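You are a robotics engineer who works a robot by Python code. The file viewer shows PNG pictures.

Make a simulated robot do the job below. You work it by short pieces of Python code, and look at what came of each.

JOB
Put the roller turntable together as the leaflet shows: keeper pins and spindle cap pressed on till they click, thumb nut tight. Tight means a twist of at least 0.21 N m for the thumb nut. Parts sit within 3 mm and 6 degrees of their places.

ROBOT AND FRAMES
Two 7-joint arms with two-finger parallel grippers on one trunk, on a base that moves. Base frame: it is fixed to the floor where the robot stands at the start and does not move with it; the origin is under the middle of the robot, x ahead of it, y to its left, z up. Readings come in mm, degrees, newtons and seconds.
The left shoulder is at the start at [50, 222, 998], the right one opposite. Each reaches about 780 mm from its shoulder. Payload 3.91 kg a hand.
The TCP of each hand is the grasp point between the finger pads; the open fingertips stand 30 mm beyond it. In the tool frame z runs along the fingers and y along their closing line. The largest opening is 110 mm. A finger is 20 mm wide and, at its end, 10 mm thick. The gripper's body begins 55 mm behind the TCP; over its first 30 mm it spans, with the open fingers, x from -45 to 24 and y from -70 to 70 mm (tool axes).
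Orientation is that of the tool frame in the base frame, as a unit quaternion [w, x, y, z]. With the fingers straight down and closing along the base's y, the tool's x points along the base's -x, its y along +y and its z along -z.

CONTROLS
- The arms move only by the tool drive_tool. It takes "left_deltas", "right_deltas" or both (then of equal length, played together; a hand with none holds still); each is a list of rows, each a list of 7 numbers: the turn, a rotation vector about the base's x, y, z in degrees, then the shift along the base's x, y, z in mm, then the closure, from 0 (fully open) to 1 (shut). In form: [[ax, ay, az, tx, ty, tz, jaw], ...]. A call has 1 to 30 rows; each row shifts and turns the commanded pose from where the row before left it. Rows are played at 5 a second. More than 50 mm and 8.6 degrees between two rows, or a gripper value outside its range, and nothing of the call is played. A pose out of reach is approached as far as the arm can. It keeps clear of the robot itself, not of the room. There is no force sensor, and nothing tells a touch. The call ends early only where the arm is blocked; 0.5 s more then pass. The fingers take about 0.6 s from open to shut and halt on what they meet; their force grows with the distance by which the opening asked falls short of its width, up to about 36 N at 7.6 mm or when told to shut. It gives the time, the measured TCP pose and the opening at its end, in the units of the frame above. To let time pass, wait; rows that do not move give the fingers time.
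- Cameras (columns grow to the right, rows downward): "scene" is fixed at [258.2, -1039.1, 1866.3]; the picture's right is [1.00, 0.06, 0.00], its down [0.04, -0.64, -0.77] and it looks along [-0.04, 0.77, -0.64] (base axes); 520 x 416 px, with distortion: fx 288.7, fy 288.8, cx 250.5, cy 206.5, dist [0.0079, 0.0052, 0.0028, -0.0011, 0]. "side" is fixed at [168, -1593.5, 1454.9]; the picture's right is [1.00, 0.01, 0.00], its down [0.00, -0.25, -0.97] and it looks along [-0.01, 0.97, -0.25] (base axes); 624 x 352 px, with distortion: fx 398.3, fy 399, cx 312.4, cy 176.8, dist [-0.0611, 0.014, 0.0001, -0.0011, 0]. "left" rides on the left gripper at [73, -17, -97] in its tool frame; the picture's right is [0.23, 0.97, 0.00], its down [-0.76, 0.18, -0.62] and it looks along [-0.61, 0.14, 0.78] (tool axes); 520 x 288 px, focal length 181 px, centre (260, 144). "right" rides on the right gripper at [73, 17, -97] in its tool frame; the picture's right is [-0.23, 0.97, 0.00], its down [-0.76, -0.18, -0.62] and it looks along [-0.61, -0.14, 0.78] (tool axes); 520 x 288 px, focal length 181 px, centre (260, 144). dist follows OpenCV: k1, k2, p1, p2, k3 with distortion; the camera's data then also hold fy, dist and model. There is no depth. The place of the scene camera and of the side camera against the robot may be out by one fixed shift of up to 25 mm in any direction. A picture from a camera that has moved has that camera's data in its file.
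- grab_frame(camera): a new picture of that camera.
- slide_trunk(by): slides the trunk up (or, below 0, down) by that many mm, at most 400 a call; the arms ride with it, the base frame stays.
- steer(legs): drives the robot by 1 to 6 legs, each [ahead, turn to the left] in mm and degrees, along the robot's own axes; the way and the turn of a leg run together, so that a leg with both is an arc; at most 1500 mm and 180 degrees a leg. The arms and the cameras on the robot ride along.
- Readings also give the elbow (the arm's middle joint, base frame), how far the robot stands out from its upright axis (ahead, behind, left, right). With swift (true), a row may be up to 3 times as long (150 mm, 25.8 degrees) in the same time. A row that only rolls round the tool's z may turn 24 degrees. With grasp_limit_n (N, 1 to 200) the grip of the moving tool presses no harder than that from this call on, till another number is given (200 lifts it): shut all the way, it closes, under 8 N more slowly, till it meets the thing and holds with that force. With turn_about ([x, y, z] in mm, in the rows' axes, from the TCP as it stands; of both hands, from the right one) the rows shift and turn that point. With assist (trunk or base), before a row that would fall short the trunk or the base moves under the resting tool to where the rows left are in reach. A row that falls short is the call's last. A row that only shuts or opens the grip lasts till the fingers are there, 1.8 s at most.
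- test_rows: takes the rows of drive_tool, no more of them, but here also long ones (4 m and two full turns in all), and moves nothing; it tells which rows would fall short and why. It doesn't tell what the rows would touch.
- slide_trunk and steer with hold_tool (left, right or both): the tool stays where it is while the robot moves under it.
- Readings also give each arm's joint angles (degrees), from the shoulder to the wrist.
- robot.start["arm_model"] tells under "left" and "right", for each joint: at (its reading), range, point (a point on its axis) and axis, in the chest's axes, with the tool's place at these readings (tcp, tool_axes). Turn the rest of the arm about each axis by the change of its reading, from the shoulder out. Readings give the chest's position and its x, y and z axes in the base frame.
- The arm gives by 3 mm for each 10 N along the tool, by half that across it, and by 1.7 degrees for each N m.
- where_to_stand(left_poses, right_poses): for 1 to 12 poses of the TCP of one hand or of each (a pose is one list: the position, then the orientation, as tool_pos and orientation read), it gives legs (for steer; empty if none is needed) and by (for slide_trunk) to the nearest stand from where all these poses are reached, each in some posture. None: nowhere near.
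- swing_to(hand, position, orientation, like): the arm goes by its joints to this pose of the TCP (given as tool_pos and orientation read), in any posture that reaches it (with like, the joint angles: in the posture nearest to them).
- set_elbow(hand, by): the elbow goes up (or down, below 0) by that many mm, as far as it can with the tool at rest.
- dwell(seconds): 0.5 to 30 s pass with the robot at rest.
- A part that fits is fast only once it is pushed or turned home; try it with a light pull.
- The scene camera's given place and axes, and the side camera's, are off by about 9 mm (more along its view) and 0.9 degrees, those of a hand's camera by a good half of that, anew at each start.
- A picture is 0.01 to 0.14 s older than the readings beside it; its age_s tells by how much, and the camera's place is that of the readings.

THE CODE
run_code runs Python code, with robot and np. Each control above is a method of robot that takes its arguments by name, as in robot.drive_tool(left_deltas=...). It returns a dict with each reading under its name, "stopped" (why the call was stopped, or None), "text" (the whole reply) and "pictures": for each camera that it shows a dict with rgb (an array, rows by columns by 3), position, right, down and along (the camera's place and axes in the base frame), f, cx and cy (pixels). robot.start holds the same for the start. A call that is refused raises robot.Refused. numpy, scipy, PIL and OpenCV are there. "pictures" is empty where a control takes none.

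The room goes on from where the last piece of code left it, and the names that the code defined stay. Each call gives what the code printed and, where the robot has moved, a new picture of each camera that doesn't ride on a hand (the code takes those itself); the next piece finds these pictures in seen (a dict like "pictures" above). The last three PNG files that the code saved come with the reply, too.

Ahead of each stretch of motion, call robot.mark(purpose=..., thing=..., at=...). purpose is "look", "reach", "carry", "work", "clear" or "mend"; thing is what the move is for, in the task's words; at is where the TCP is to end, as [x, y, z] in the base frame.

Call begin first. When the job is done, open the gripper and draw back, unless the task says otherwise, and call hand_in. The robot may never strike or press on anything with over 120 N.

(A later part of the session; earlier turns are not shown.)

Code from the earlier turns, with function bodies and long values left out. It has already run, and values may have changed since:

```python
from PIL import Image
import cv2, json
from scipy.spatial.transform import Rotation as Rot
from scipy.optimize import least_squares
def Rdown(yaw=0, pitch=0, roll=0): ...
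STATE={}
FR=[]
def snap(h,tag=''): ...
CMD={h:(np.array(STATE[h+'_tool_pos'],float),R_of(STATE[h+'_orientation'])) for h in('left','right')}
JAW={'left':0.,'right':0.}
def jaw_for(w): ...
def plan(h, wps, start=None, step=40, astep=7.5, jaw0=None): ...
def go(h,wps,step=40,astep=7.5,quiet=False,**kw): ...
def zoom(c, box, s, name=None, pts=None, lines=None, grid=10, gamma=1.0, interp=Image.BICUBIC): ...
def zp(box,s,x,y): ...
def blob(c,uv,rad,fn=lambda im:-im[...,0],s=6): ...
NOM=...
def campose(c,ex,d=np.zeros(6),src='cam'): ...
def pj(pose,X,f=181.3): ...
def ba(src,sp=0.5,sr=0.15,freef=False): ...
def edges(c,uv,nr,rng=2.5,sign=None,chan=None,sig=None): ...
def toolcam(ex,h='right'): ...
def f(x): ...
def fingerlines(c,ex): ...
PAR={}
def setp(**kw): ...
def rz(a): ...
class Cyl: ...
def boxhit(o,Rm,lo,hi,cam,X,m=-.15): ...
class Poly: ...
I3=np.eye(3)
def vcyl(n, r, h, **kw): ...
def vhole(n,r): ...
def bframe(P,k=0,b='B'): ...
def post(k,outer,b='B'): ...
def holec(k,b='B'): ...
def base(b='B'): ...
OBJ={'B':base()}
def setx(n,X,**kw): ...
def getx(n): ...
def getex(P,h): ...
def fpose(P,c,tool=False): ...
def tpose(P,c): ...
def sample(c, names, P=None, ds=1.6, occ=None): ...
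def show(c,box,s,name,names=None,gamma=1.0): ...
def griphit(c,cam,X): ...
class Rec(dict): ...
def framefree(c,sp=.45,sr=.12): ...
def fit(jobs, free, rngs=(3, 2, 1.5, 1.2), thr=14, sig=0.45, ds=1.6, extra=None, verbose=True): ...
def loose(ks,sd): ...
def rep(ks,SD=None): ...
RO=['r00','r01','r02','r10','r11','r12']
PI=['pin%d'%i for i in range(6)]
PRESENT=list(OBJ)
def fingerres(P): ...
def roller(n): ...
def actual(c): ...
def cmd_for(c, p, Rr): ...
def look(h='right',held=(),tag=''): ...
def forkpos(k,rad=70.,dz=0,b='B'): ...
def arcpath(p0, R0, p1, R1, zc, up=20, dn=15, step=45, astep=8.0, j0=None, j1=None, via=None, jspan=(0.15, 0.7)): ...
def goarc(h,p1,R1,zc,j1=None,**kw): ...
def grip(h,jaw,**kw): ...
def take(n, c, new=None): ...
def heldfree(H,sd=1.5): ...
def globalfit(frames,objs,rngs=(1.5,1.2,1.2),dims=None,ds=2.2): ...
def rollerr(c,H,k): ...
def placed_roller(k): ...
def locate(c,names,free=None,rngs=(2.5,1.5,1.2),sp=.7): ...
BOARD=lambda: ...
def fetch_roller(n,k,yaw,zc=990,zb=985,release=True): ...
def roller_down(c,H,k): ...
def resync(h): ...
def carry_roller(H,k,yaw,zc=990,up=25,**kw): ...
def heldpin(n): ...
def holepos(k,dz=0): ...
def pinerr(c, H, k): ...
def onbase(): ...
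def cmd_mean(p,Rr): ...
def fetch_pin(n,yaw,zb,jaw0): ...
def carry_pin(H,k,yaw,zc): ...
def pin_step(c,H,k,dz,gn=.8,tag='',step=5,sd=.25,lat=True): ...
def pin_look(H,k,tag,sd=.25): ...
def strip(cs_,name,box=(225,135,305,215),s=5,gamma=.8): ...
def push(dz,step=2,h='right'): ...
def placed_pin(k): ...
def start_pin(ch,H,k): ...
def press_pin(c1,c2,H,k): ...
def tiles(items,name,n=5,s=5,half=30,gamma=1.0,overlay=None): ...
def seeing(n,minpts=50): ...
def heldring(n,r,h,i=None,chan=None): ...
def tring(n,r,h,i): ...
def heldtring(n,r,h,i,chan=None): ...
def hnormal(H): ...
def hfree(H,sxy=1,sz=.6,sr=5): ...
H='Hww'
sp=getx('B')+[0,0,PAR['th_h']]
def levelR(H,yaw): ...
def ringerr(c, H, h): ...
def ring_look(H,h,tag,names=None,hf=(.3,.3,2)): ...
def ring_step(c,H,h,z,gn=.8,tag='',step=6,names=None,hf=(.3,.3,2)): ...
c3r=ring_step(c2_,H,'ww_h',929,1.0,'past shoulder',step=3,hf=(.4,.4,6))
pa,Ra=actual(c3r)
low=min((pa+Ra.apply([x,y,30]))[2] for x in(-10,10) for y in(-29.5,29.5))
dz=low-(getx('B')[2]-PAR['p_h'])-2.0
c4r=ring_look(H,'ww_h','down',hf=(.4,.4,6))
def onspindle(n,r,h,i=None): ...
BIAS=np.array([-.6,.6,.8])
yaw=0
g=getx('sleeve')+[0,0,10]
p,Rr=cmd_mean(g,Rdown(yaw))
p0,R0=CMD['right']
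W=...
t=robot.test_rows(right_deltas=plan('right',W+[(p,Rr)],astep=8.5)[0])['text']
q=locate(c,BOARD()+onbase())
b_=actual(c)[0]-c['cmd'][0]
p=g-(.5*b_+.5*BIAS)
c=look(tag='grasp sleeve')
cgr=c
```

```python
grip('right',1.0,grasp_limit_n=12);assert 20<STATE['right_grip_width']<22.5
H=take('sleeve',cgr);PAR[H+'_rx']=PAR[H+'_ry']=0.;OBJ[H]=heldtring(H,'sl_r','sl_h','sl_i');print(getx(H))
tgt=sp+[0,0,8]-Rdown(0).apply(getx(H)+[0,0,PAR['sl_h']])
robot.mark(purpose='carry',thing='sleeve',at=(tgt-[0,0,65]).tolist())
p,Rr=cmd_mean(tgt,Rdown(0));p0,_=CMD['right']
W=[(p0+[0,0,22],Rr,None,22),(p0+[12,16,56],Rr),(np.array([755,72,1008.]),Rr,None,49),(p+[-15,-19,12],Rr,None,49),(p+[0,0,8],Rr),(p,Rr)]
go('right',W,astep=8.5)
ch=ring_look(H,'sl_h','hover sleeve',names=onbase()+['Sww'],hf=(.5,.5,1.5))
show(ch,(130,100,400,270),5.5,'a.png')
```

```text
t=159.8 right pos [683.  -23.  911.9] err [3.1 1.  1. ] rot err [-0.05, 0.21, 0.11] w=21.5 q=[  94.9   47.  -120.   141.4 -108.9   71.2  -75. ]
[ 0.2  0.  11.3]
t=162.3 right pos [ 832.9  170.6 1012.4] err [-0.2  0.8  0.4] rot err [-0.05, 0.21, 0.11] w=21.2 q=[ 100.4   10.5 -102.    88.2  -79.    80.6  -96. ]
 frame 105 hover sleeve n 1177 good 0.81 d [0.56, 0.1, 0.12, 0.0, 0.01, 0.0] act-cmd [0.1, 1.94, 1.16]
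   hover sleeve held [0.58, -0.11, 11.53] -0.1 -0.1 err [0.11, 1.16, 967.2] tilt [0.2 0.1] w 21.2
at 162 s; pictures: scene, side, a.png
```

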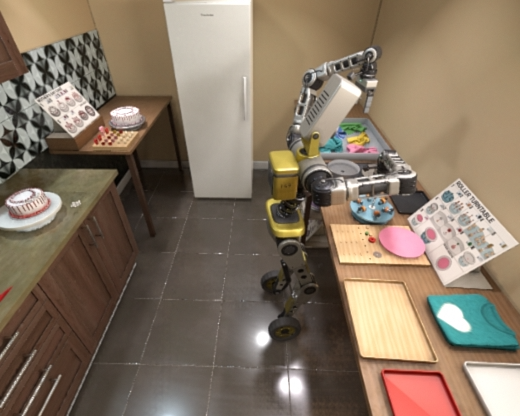

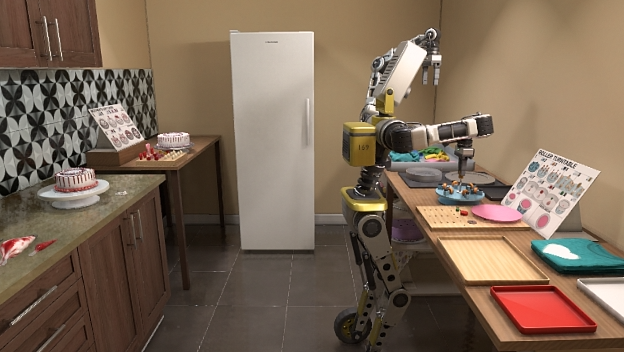

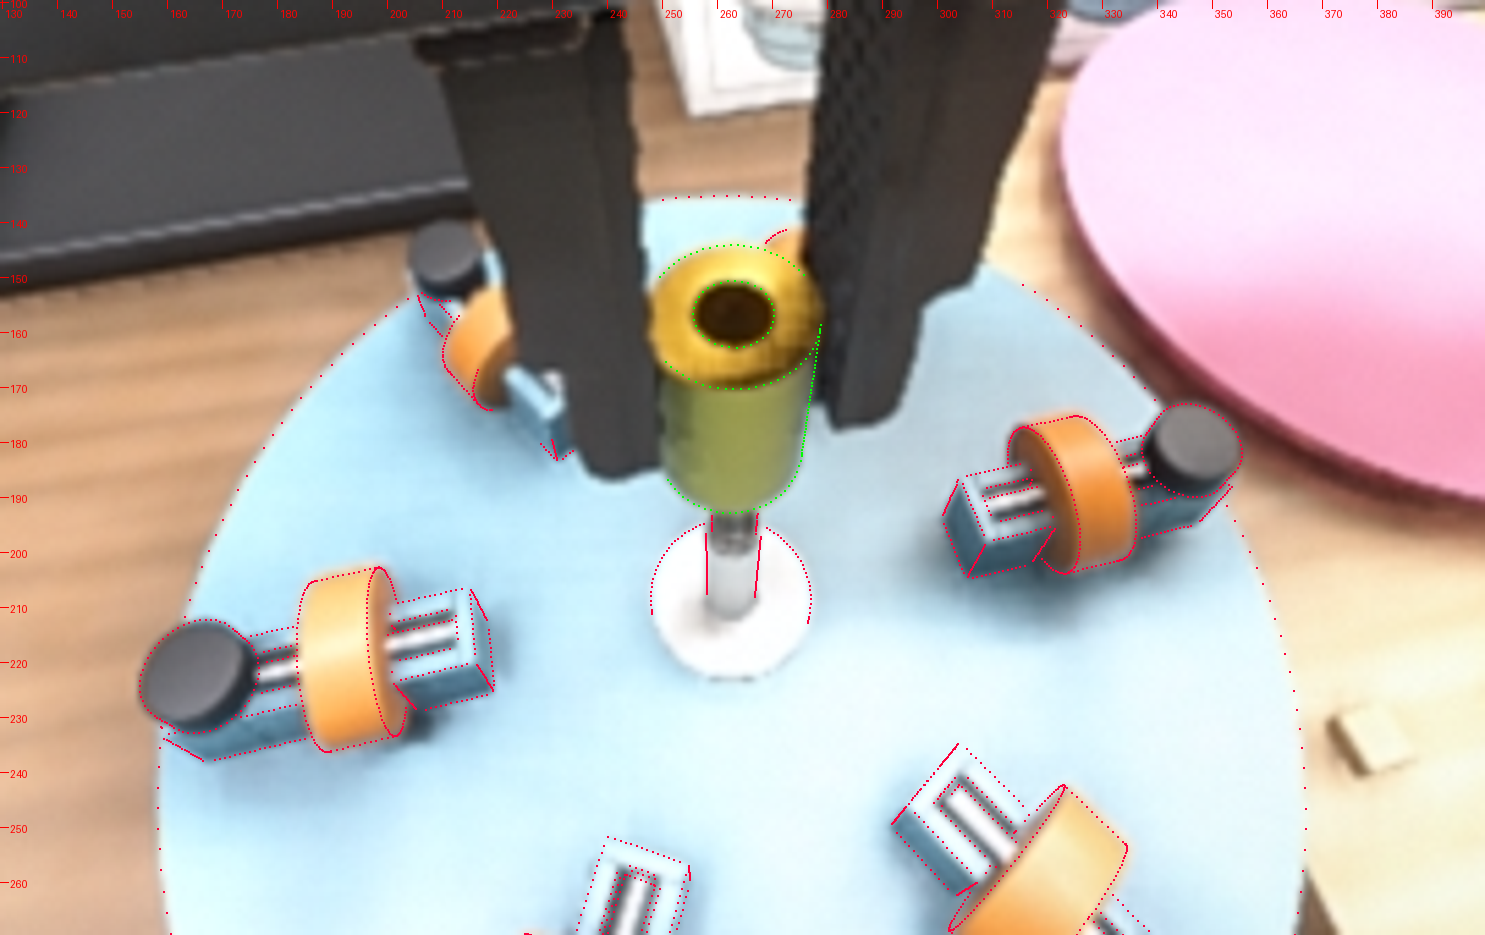

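```python
NM=onbase()+['Sww']
c1_=ring_step(ch,H,'sl_h',939,.55,'on thread',step=7,names=NM,hf=(.3,.3,1.5))
strip([ch,c1_],'a.png',box=(220,125,310,225),s=8)
```

```text
frame 106 on thread n 1109 good 0.81 d [0.17, 0.17, -0.02, -0.04, 0.01, -0.01] act-cmd [-0.13, 1.51, 0.37]
   on thread held [0.55, -0.11, 11.54] -0.1 -0.2 err [-0.05, 0.07, 938.19] tilt [0.  0.1] w 21.2
at 164 s; pictures: scene, side, a.png
```

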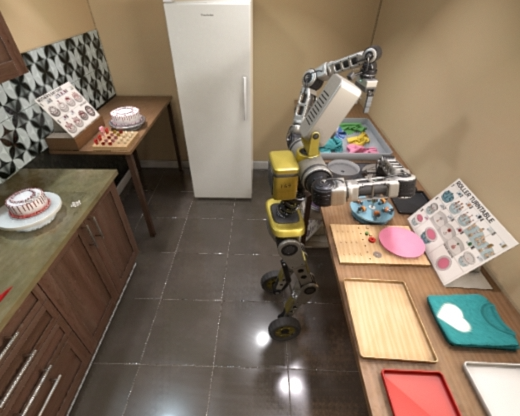

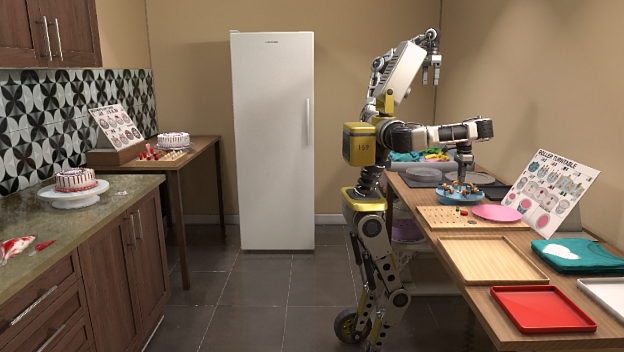

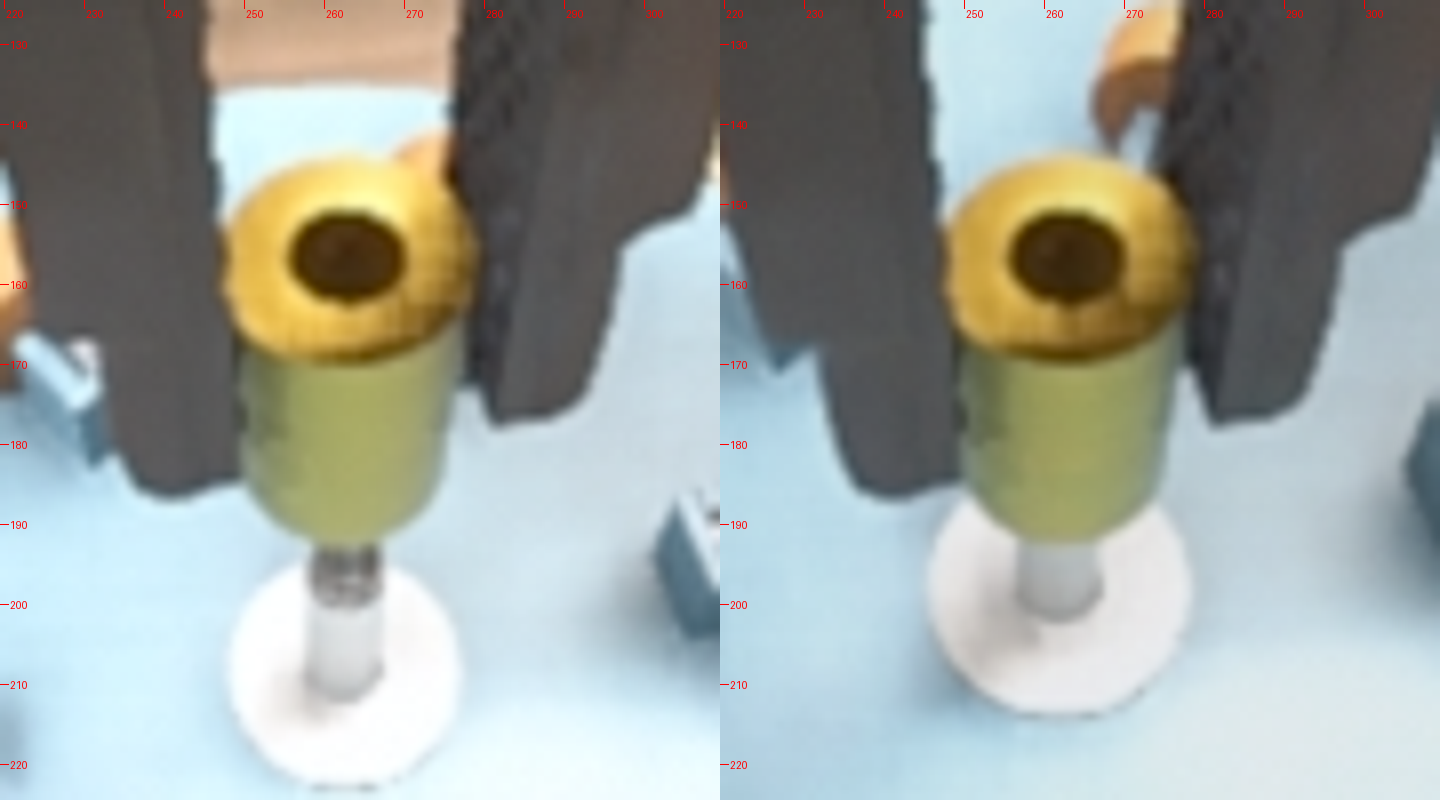

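```python
p,Rr=CMD['right'];go('right',[(p-[0,0,9],Rr,None,3.1),(p-[0,0,938.2-901.8],Rr,None,7)],quiet=True)
c2_=ring_look(H,'sl_h','sleeve down',names=NM,hf=(.3,.8,1.5))
show(c2_,(190,110,340,230),8,'a.png')
L3=snap('left');zoom(L3,(0,60,520,288),3,'b.png',grid=20)
```

```text
frame 107 sleeve down n 1032 good 0.72 d [0.34, -0.75, 1.07, 0.01, 0.01, -0.04] act-cmd [0.34, 1.17, 0.11]
   sleeve down held [0.56, -0.16, 11.48] -0.0 -0.2 err [0.4, -0.32, 901.6] tilt [0.1 0.1] w 21.2
at 165 s; pictures: scene, side, a.png, b.png
```

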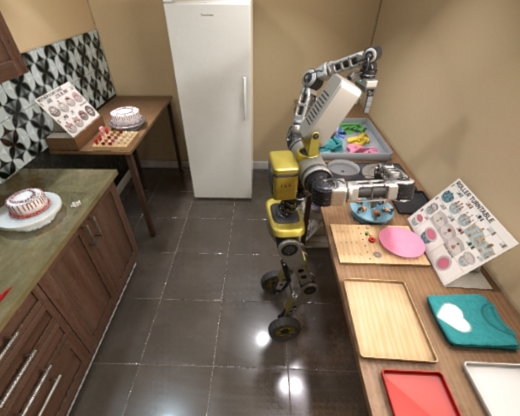

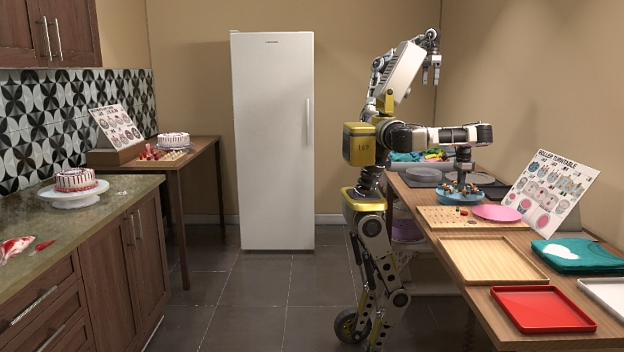

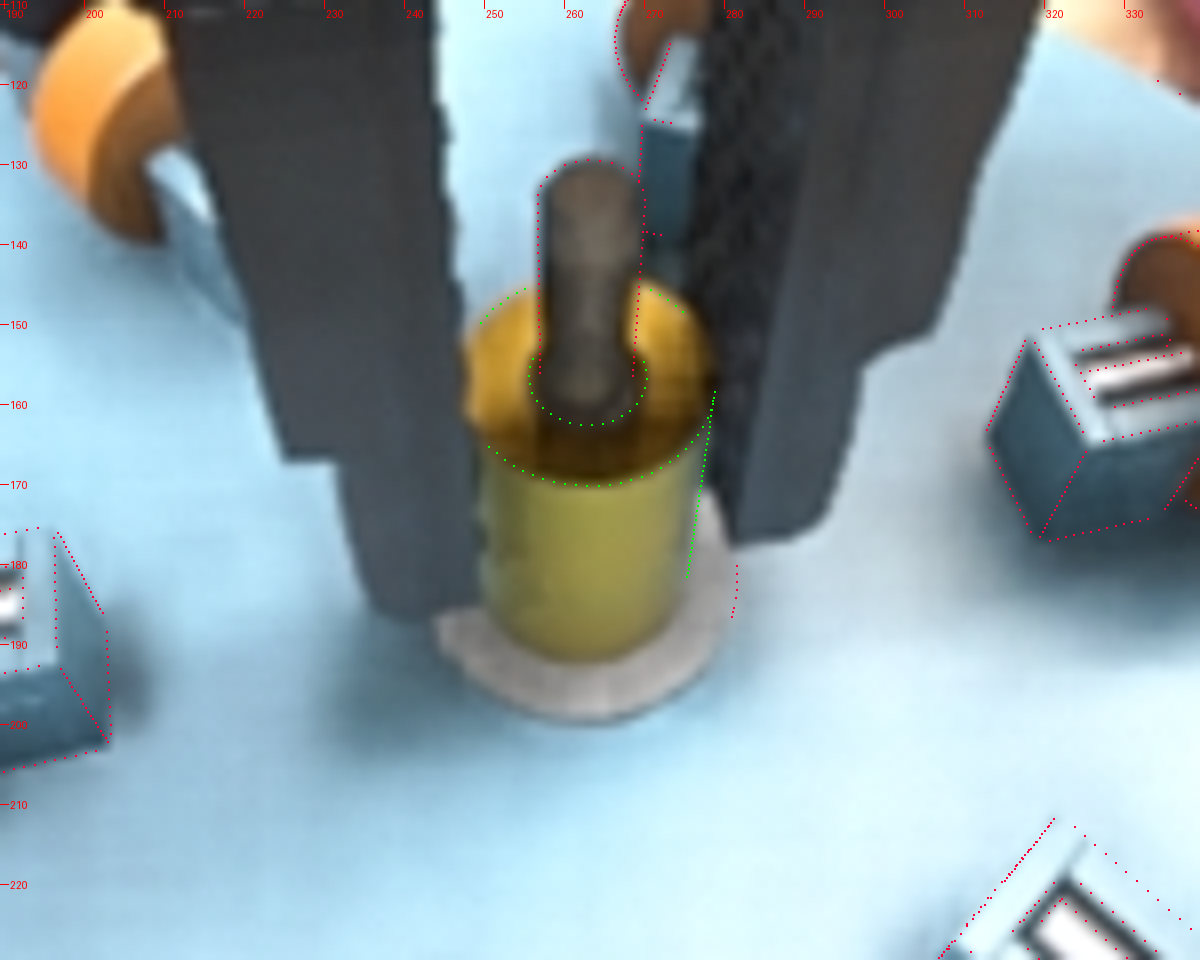

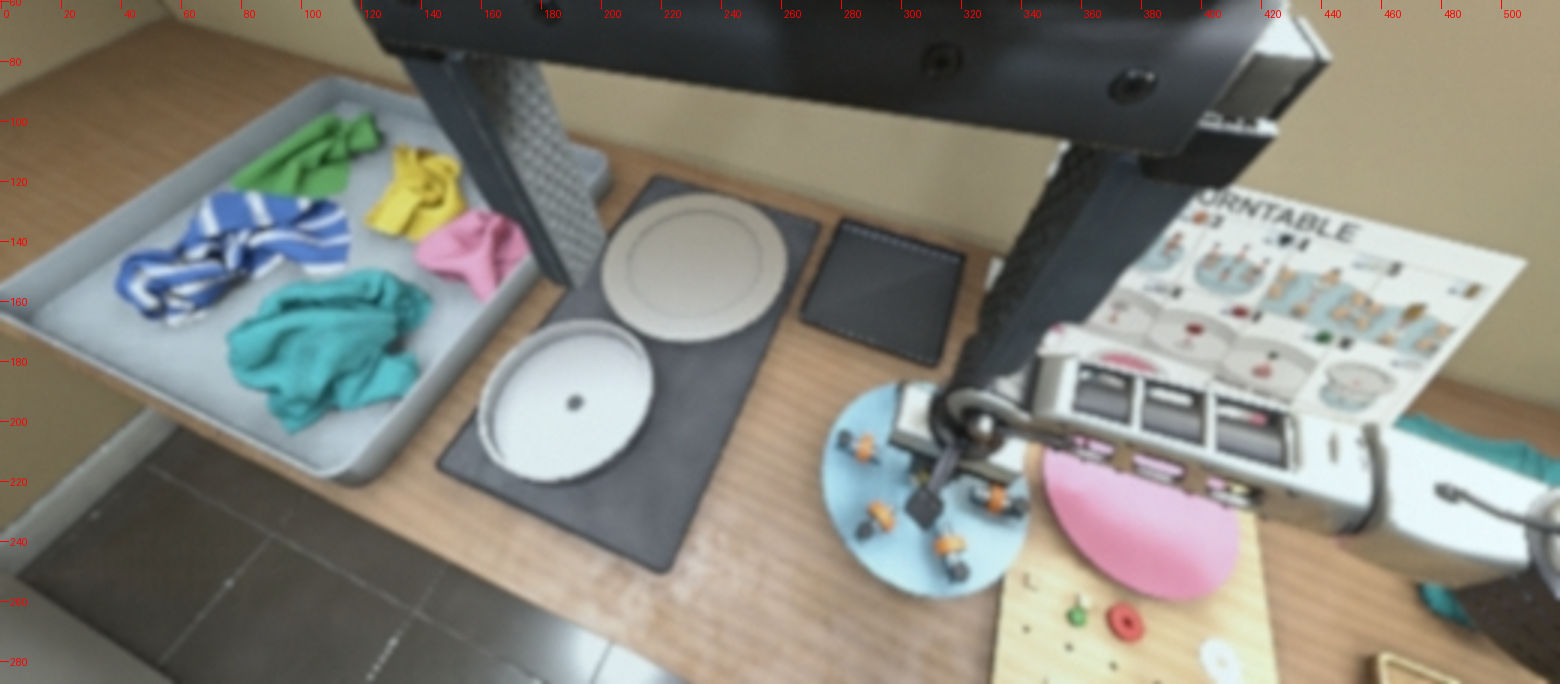

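```python
ims=[zoom(FR[97],(0,100,215,288),3.6),zoom(FR[80],(0,90,215,288),3.6)]
im=Image.new('RGB',(ims[0].width*2,ims[1].height));im.paste(ims[0],(0,0));im.paste(ims[1],(ims[0].width,0));im.save('a.png')
ims=[zoom(FR[86],(310,80,520,288),3.6),zoom(FR[57],(0,80,215,288),3.6)]
im=Image.new('RGB',(ims[0].width+ims[1].width,ims[1].height));im.paste(ims[0],(0,0));im.paste(ims[1],(ims[0].width,0));im.save('b.png')
def vis(X):
    out=[]
    for c in FR:
        if c.get('hand')=='right' and 'Rrep' in c:
            ps=fpose(PAR,c);u,v=pj(ps,X)[0];z=((X-ps[0])@ps[1])[2]
            if z>0 and 0<u<520 and 120-(u-93)*.144<v<288: out.append((c['id'],int(u),int(v),int(np.degrees(np.arcsin((ps[0][2]-X[2])/np.linalg.norm(ps[0]-X))))))
    return out
print('plate',vis(np.array([930,430,865.])));print('drum',vis(np.array([770,480,880.])))
ims=[zoom(FR[1],(0,130,140,288),5.4),zoom(FR[4],(0,70,140,288),3.9)]
im=Image.new('RGB',(ims[0].width+ims[1].width,ims[0].height));im.paste(ims[0],(0,0));im.paste(ims[1],(ims[0].width,0));im.save('c.png')
```

```text
plate [(1, 107, 205, 47), (4, 100, 145, 35), (80, 112, 151, 38), (81, 107, 147, 37), (82, 105, 144, 36), (83, 102, 141, 35), (84, 102, 141, 35), (85, 100, 140, 35), (97, 154, 181, 28), (98, 144, 172, 24), (99, 144, 171, 24), (100, 141, 167, 23), (101, 135, 161, 21), (102, 135, 160, 21), (105, 62, 191, 39), (106, 42, 182, 35), (107, 11, 167, 30)]
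drum [(1, 67, 263, 48), (97, 39, 276, 26), (98, 15, 268, 23), (99, 14, 267, 23), (100, 7, 264, 21)]
at 165 s; pictures: a.png, b.png, c.png
```

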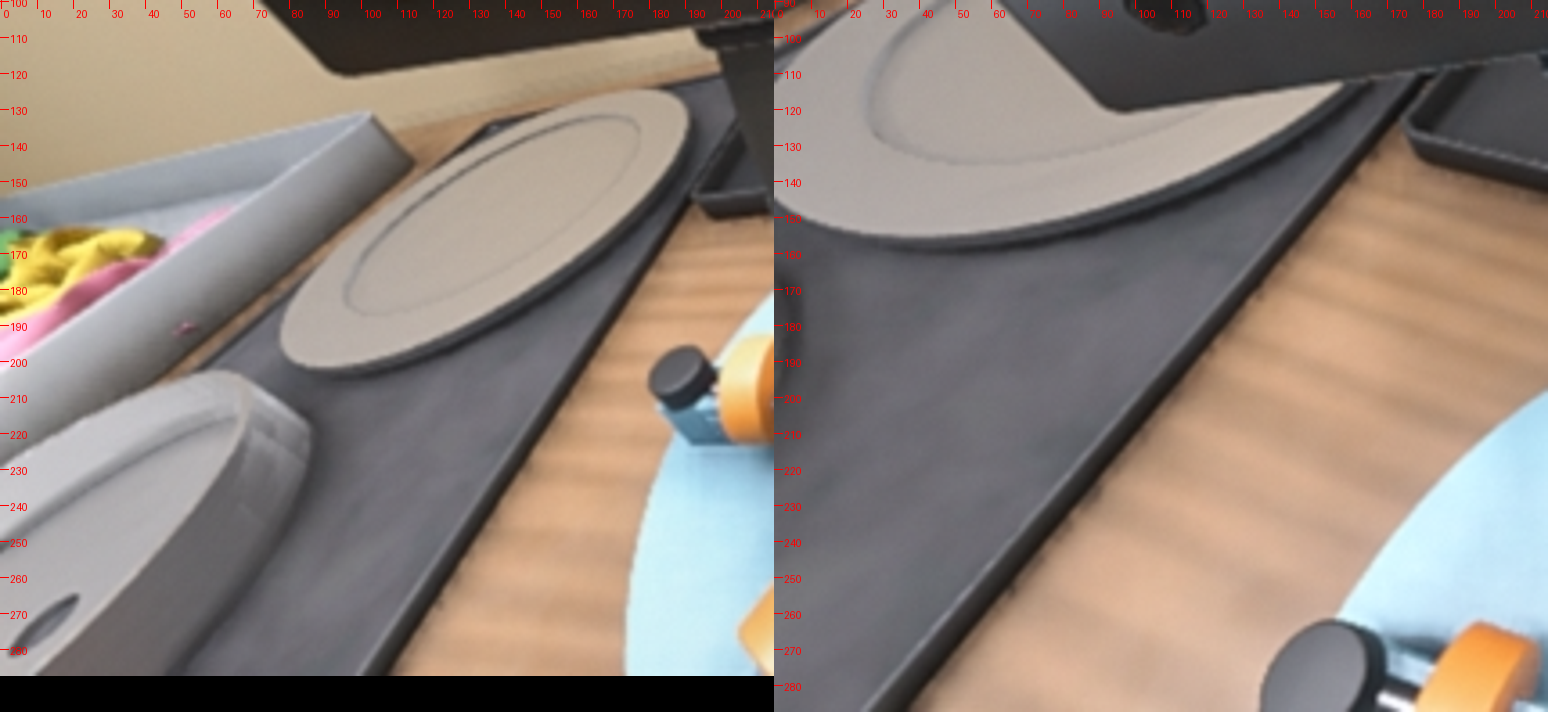

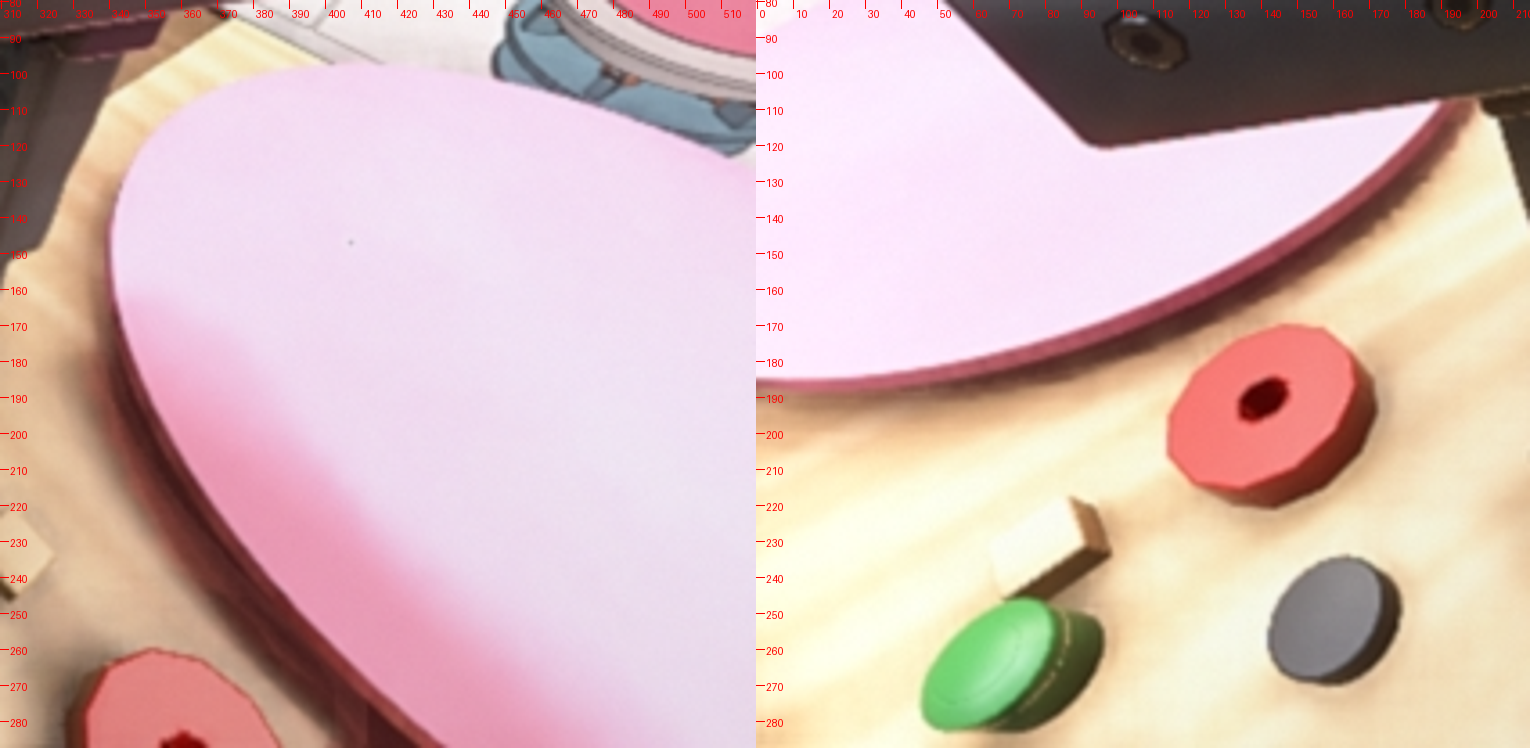

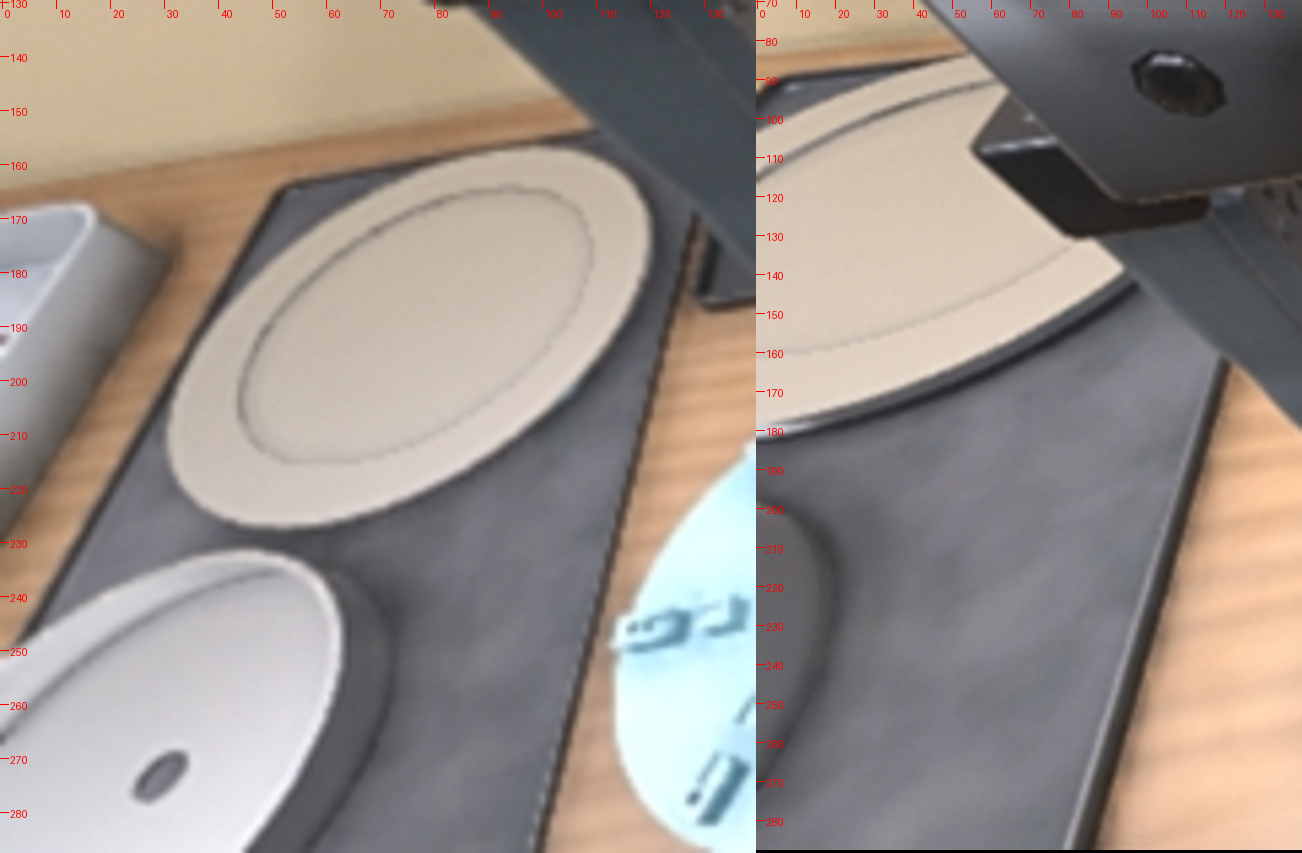

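```python
def rayF(c,uv):
    o,Rm=fpose(PAR,c);v=Rm@np.array([(259.5-uv[0])/181.3,(143.5-uv[1])/181.3,1]);return o,v/np.linalg.norm(v)
def onzF(c,uv,z):
    o,v=rayF(c,uv);return o+v*(z-o[2])/v[2]
def triF(obs):
    A=np.zeros((3,3));b=np.zeros(3);rs=[]
    for c,uv in obs:
        o,v=rayF(c,uv);M=np.eye(3)-np.outer(v,v);A+=M;b+=M@o;rs.append((o,M))
    X=np.linalg.solve(A,b);return X,[round(float(np.linalg.norm(M@(X-o))),1) for o,M in rs]
def circfit(obs,z0):
    X=np.array([onzF(c,uv,z0) for c,uv in obs]);m=X.mean(0)
    f=lambda x:[(np.hypot(*(onzF(c,uv,x[2])[:2]-x[:2]))-x[3]) for c,uv in obs]
    s=least_squares(f,[m[0],m[1],z0,np.linalg.norm(X-m,axis=1).mean()]);return s.x,np.abs(s.fun).mean()
def Z(i,box,s,pts,dx=0): return [(FR[i],zp(box,s,x-dx,y)) for x,y in pts]
o=Z(97,(0,100),3.6,[(281,340),(330,367),(450,335),(600,235),(688,130),(640,89),(520,130),(350,255)])+Z(1,(0,130),5.4,[(166,420),(280,527),(450,475),(600,355),(653,230),(540,146),(400,185),(230,300)])+Z(80,(0,90),3.6,[(800,218),(930,236),(1150,195),(1320,100)],774)
print('plate',circfit(o,870))
o=Z(97,(0,100),3.6,[(345,295),(380,315),(550,230),(640,135),(600,114),(450,175)])+Z(1,(0,130),5.4,[(239,400),(310,463),(500,385),(595,250),(510,186),(330,275)])+Z(80,(0,90),3.6,[(868,115),(900,45),(980,162),(1150,125)],774)
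print('recess',circfit(o,868))
o=Z(97,(0,100),3.6,[(215,370),(250,395),(225,480),(120,610),(100,405),(10,458)])+Z(1,(0,130),5.4,[(245,549),(343,645),(310,760),(255,845),(120,580),(20,640)])
print('drum rim',circfit(o,895))
print('drum hole',triF([(FR[97],zp((0,100),3.6,45,625)),(FR[1],zp((0,130),5.4,161,776))]))
o=Z(97,(0,100),3.6,[(311,440),(290,520),(235,605),(180,670)])+Z(1,(0,130),5.4,[(392,640),(375,730),(300,845)])+Z(4,(0,70),3.9,[(838,590),(815,700),(765,790),(790,510)],756)
print('drum foot',circfit(o,860))
o=Z(86,(310,80),3.6,[(110,240),(150,135),(350,64),(560,90),(160,430),(300,615),(440,745)])+Z(57,(0,80),3.6,[(770,380),(1000,355),(1200,282),(1380,165),(1435,105)],756)+Z(96,(80,80),4,[(983,400),(1030,280),(1200,232),(1040,630),(1190,810)])
print('mat',circfit(o,880))
print('dark mat corners',triF([(FR[1],zp((0,130),5.4,280,188)),(FR[97],zp((0,100),3.6,490,122))]))
```

```text
plate (array([1034.2,  560.1,  859.2,  137.3]), np.float64(3.64372508050931))
recess (array([1024.4,  546.9,  871.1,   97. ]), np.float64(3.2451169877766075))
drum rim (array([770.6, 603.7, 887.4, 109. ]), np.float64(1.6229086750266835))
drum hole (array([775.2, 595.1, 857.4]), [0.8, 0.8])
drum foot (array([781.2, 582.7, 853.5,  87.9]), np.float64(2.1083555975154966))
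mat (array([905.8, -56.1, 884.6,  99.8]), np.float64(1.0087941011928427))
dark mat corners (array([1175.4,  707.8,  856.8]), [1.5, 1.5])
at 165 s; pictures: none, as the robot has not moved
```

```python
def disc(n,r,top=0,bot=None,ends=(1,),sides=False,solid=False,sil=False,fn=None):
    fr=fn or (lambda P:(getxP(P,n),cv2.Rodrigues(np.radians([P.get(n+'_rx',0),P.get(n+'_ry',0),0.]))[0]))
    val=lambda P,v:(P[v] if v[0]!='-' else -P[v[1:]]) if isinstance(v,str) else v
    return Cyl(lambda P:(*fr(P),P[r],val(P,bot) if bot is not None else val(P,top)-1,val(P,top)),ends=ends,sides=sides,solid=solid,sil=sil)
def getxP(P,n): return np.array([P[n+'_x'],P[n+'_y'],P[n+'_z']])
setx('plate',[1025,548,870]);setp(pl_r=130,pl_h=5,pl_i=100)
OBJ['plate']=[disc('plate','pl_r',0,'-pl_h',ends=(1,),solid=True),disc('plate','pl_i')]
setx('mat',[905.8,-56,884],rx=0,ry=0);setp(mat_r=100,mat_h=4)
OBJ['mat']=[disc('mat','mat_r',0,'-mat_h',ends=(0,1),solid=True)]
def fr_all(c):
    c.setdefault('objs',[]);return c
for c in FR:
    if c.get('hand') in('left','right') and 'Rrep' not in c:
        c['Rrep']=Rot.from_matrix(np.array([c['right'],c['down'],c['along']]).T);c['prep']=np.array(c['position'],float)
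    if c.get('hand') in('left','right'): fr_all(c)
fp=[FR[i] for i in(1,4,80,83,97,99,101,105,106,107)]
for c in fp: c['objs']=c['objs']+['plate']
SD=fit([(c,['plate']) for c in fp],{**loose(['plate_x','plate_y','plate_z','pl_r','pl_i'],8),**framefree(FR[1])},rngs=(6,4,3,2,1.5,1.2),ds=3,thr=10);rep(list(SD)[:5],SD)
fm=[FR[i] for i in(4,8,9,11,14,20,26,27,50,51,57,58,73,79,86,87,96,105)]
for c in fm: c['objs']=c['objs']+['mat']
SD=fit([(c,['mat']) for c in fm],{**loose(['mat_x','mat_y','mat_z','mat_r','mat_rx','mat_ry'],5),'mat_h':(4,2)},rngs=(4,3,2,1.5,1.2),ds=3);rep(list(SD),SD)
ims=[show(FR[97],(60,110,215,230),5,None,names=['plate']),show(FR[106],(0,110,155,230),5,None,names=['plate']),show(FR[1],(0,130,155,250),5,None,names=['plate']),show(FR[80],(20,90,175,210),5,None,names=['plate'])]
def grid(ims,name,n=2):
    w=max(i.width for i in ims);h=max(i.height for i in ims);W=Image.new('RGB',(n*w,-(-len(ims)//n)*h))
    for k,i in enumerate(ims): W.paste(i,((k%n)*w,(k//n)*h))
    W.save(name)
grid(ims,'a.png')
grid([show(FR[86],(310,90,520,288),3.6,None,names=['mat']),show(FR[57],(0,90,210,288),3.6,None,names=['mat']),show(FR[11],(70,60,280,200),3.6,None,names=['mat']),show(FR[14],(0,60,210,200),3.6,None,names=['mat'])],'b.png')
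```

```text
n 1965 med 0.1
plate_x=1027.67±0.29 plate_y=553.28±0.42 plate_z=866.21±0.21 pl_r=136.14±0.19 pl_i=101.77±0.16
n 2193 med 0.11
mat_x=909.45±0.05 mat_y=-56.41±0.05 mat_z=881.57±0.08 mat_r=100.00±0.04 mat_rx=-0.10±0.05 mat_ry=-0.12±0.05 mat_h=0.03±0.07
at 165 s; pictures: a.png, b.png
```

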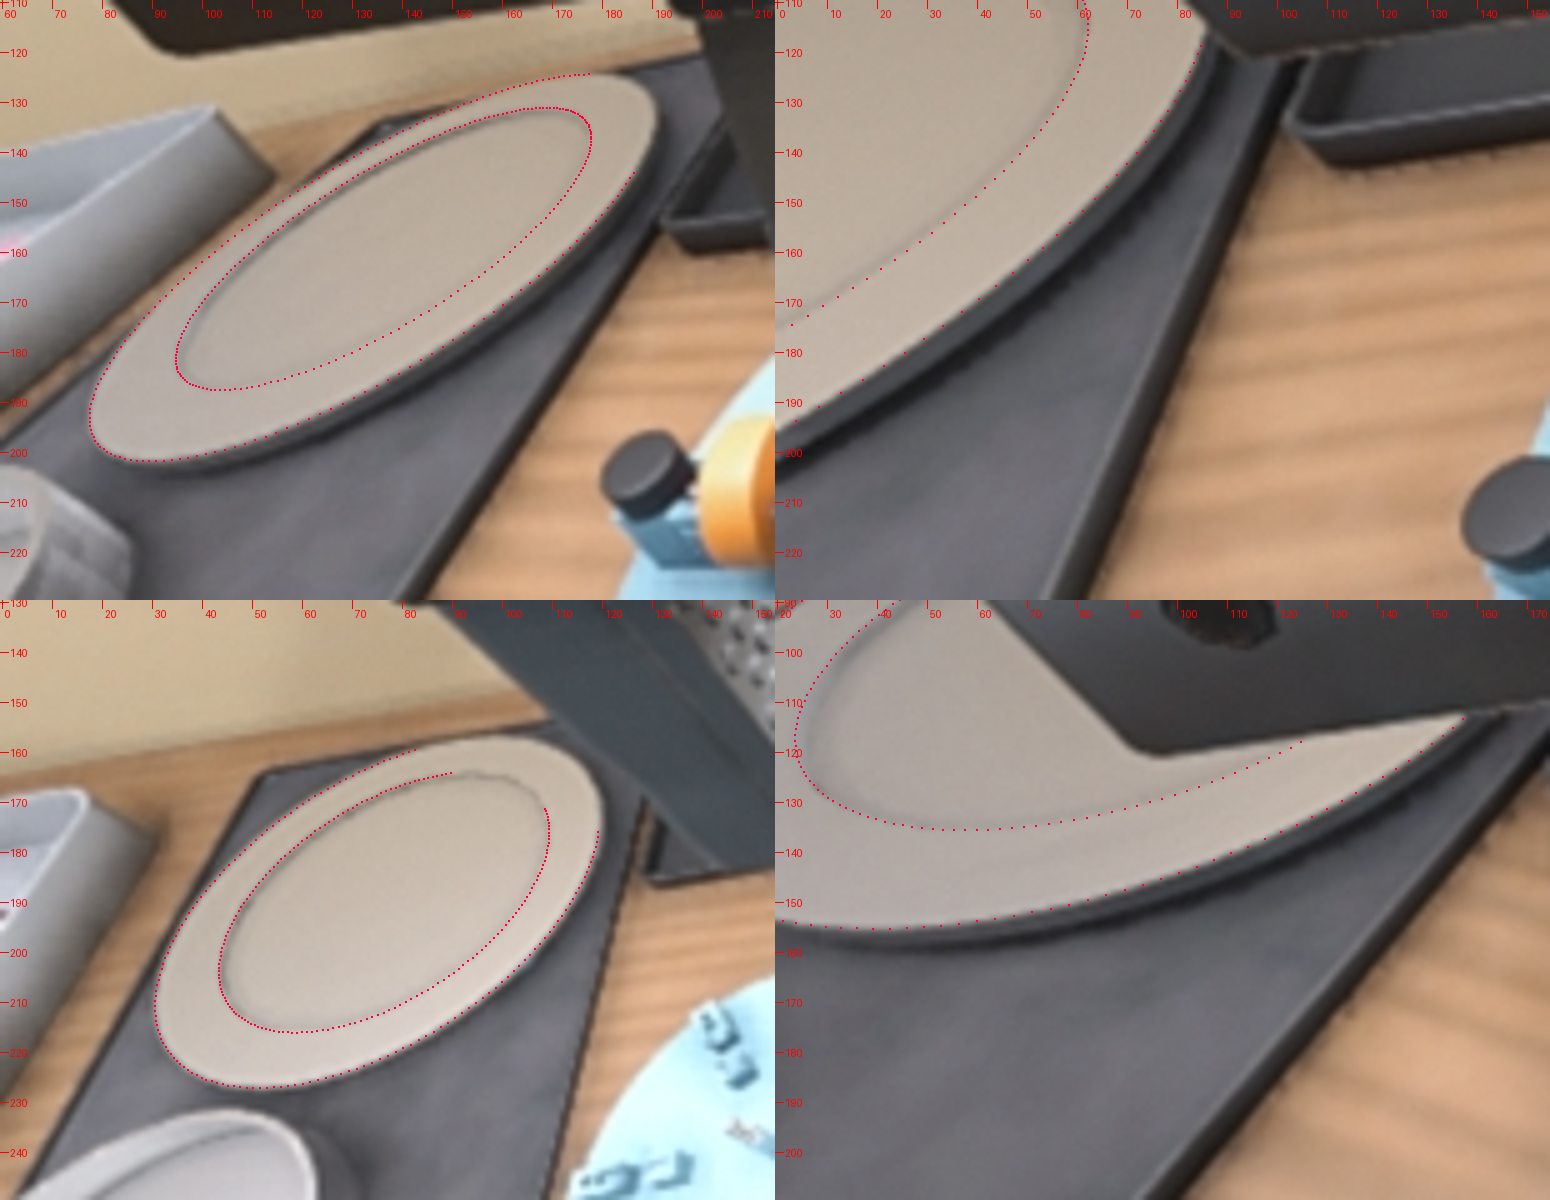

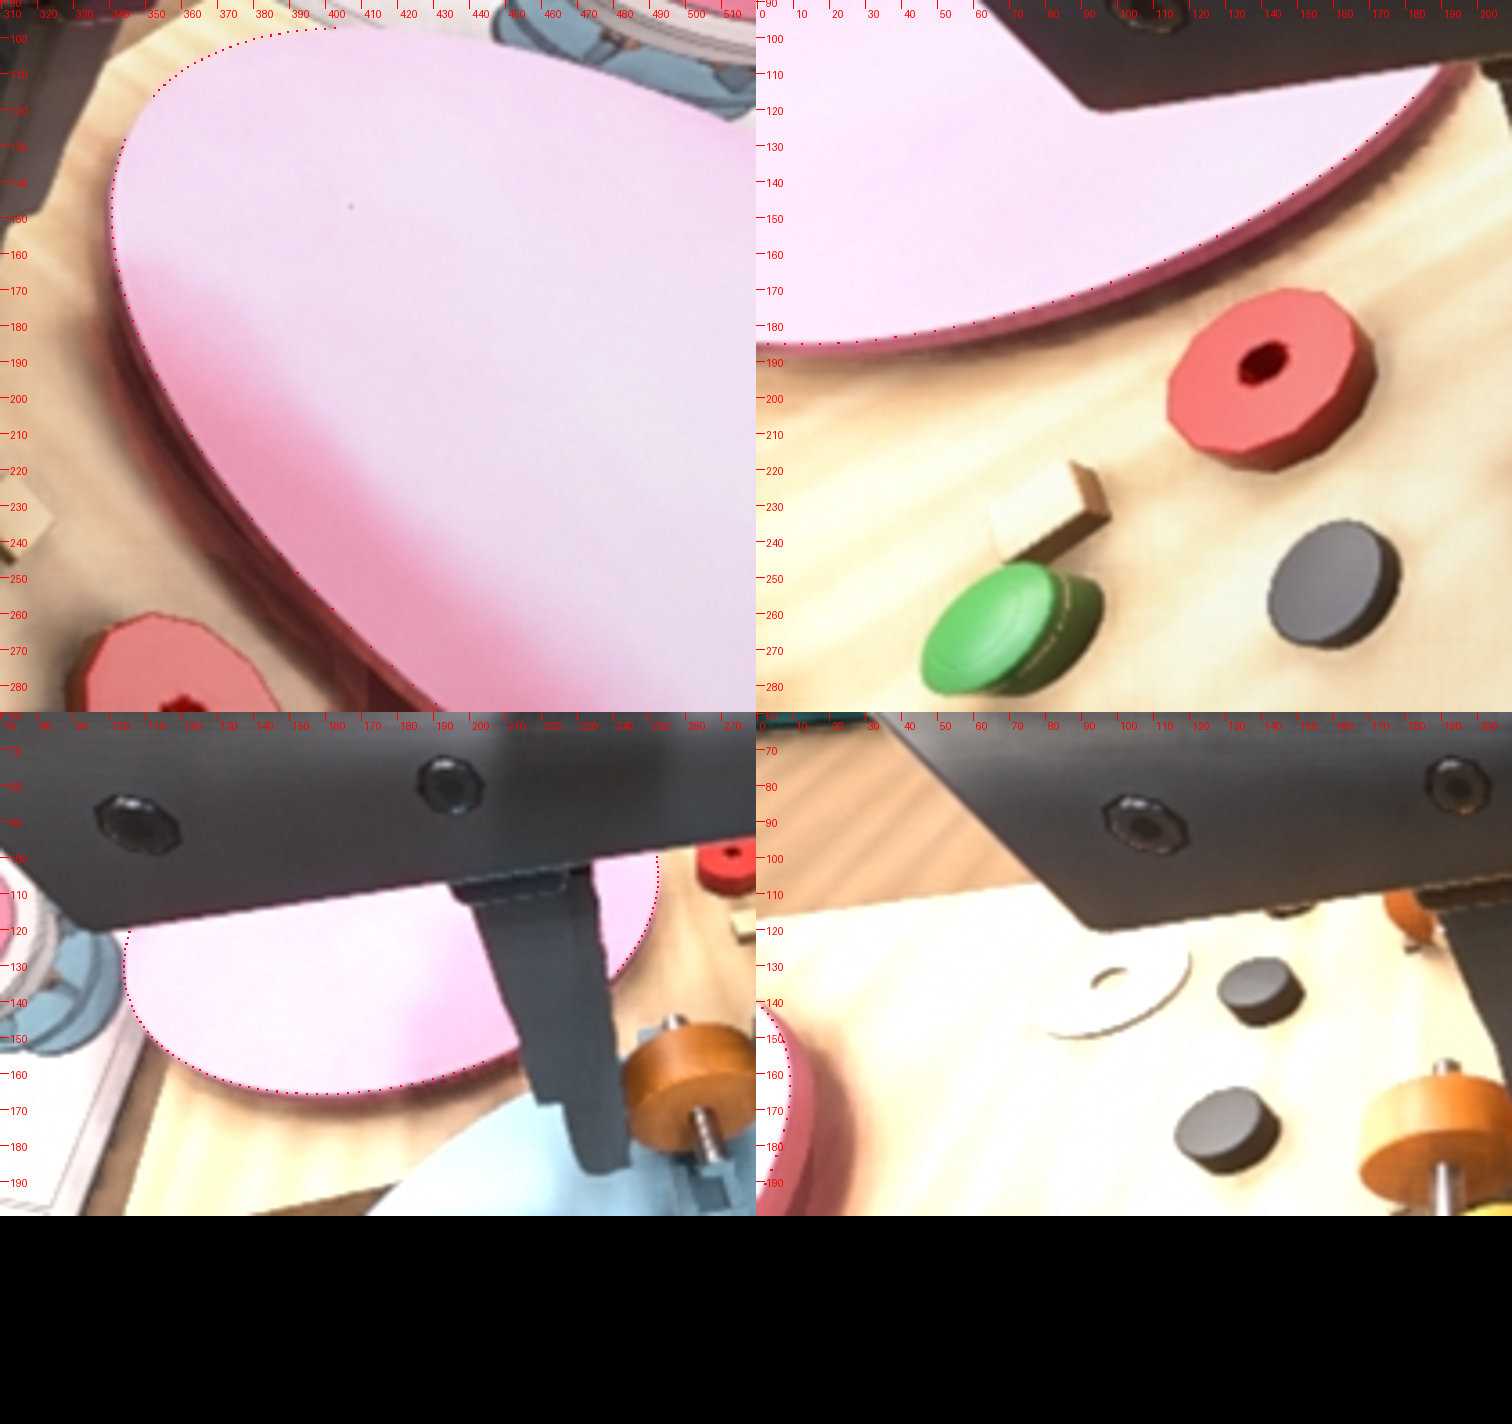

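```python
NOM['left']=(np.array([73.3,-17.3,-97.]),Rot.from_matrix(np.array([[0.2293,0.9734,0],[-0.7604,0.1791,-0.6243],[-0.6076,0.1431,0.7812]]).T))
for i in range(6): PAR['left_e%d'%i]=0.
print([(c['id'],c['hand']) for c in FR if c['hand']=='left'])
LF=[c for c in FR if c['hand']=='left']
e0=np.zeros(6)
grid([zoom(LF[0],(160,110,230,170),10,lines=fingerlines(LF[0],e0),gamma=.7),zoom(LF[0],(305,135,375,195),10,lines=fingerlines(LF[0],e0),gamma=.7),zoom(LF[2],(160,110,230,170),10,lines=fingerlines(LF[2],e0),gamma=.7),zoom(LF[1],(305,135,375,195),10,lines=fingerlines(LF[1],e0),gamma=.7)],'a.png')
LF[0]['objs']=RO+PI+['sleeve','nut','cap','mat','plate'];LF[2]['objs']=onbase()+['nut','cap','mat','plate','sw']
grid([show(LF[0],(130,100,420,288),5,None),show(LF[2],(130,100,420,288),5,None)],'b.png',n=1)
```

```text
[(0, 'left'), (5, 'left'), (108, 'left')]
at 165 s; pictures: a.png, b.png
```

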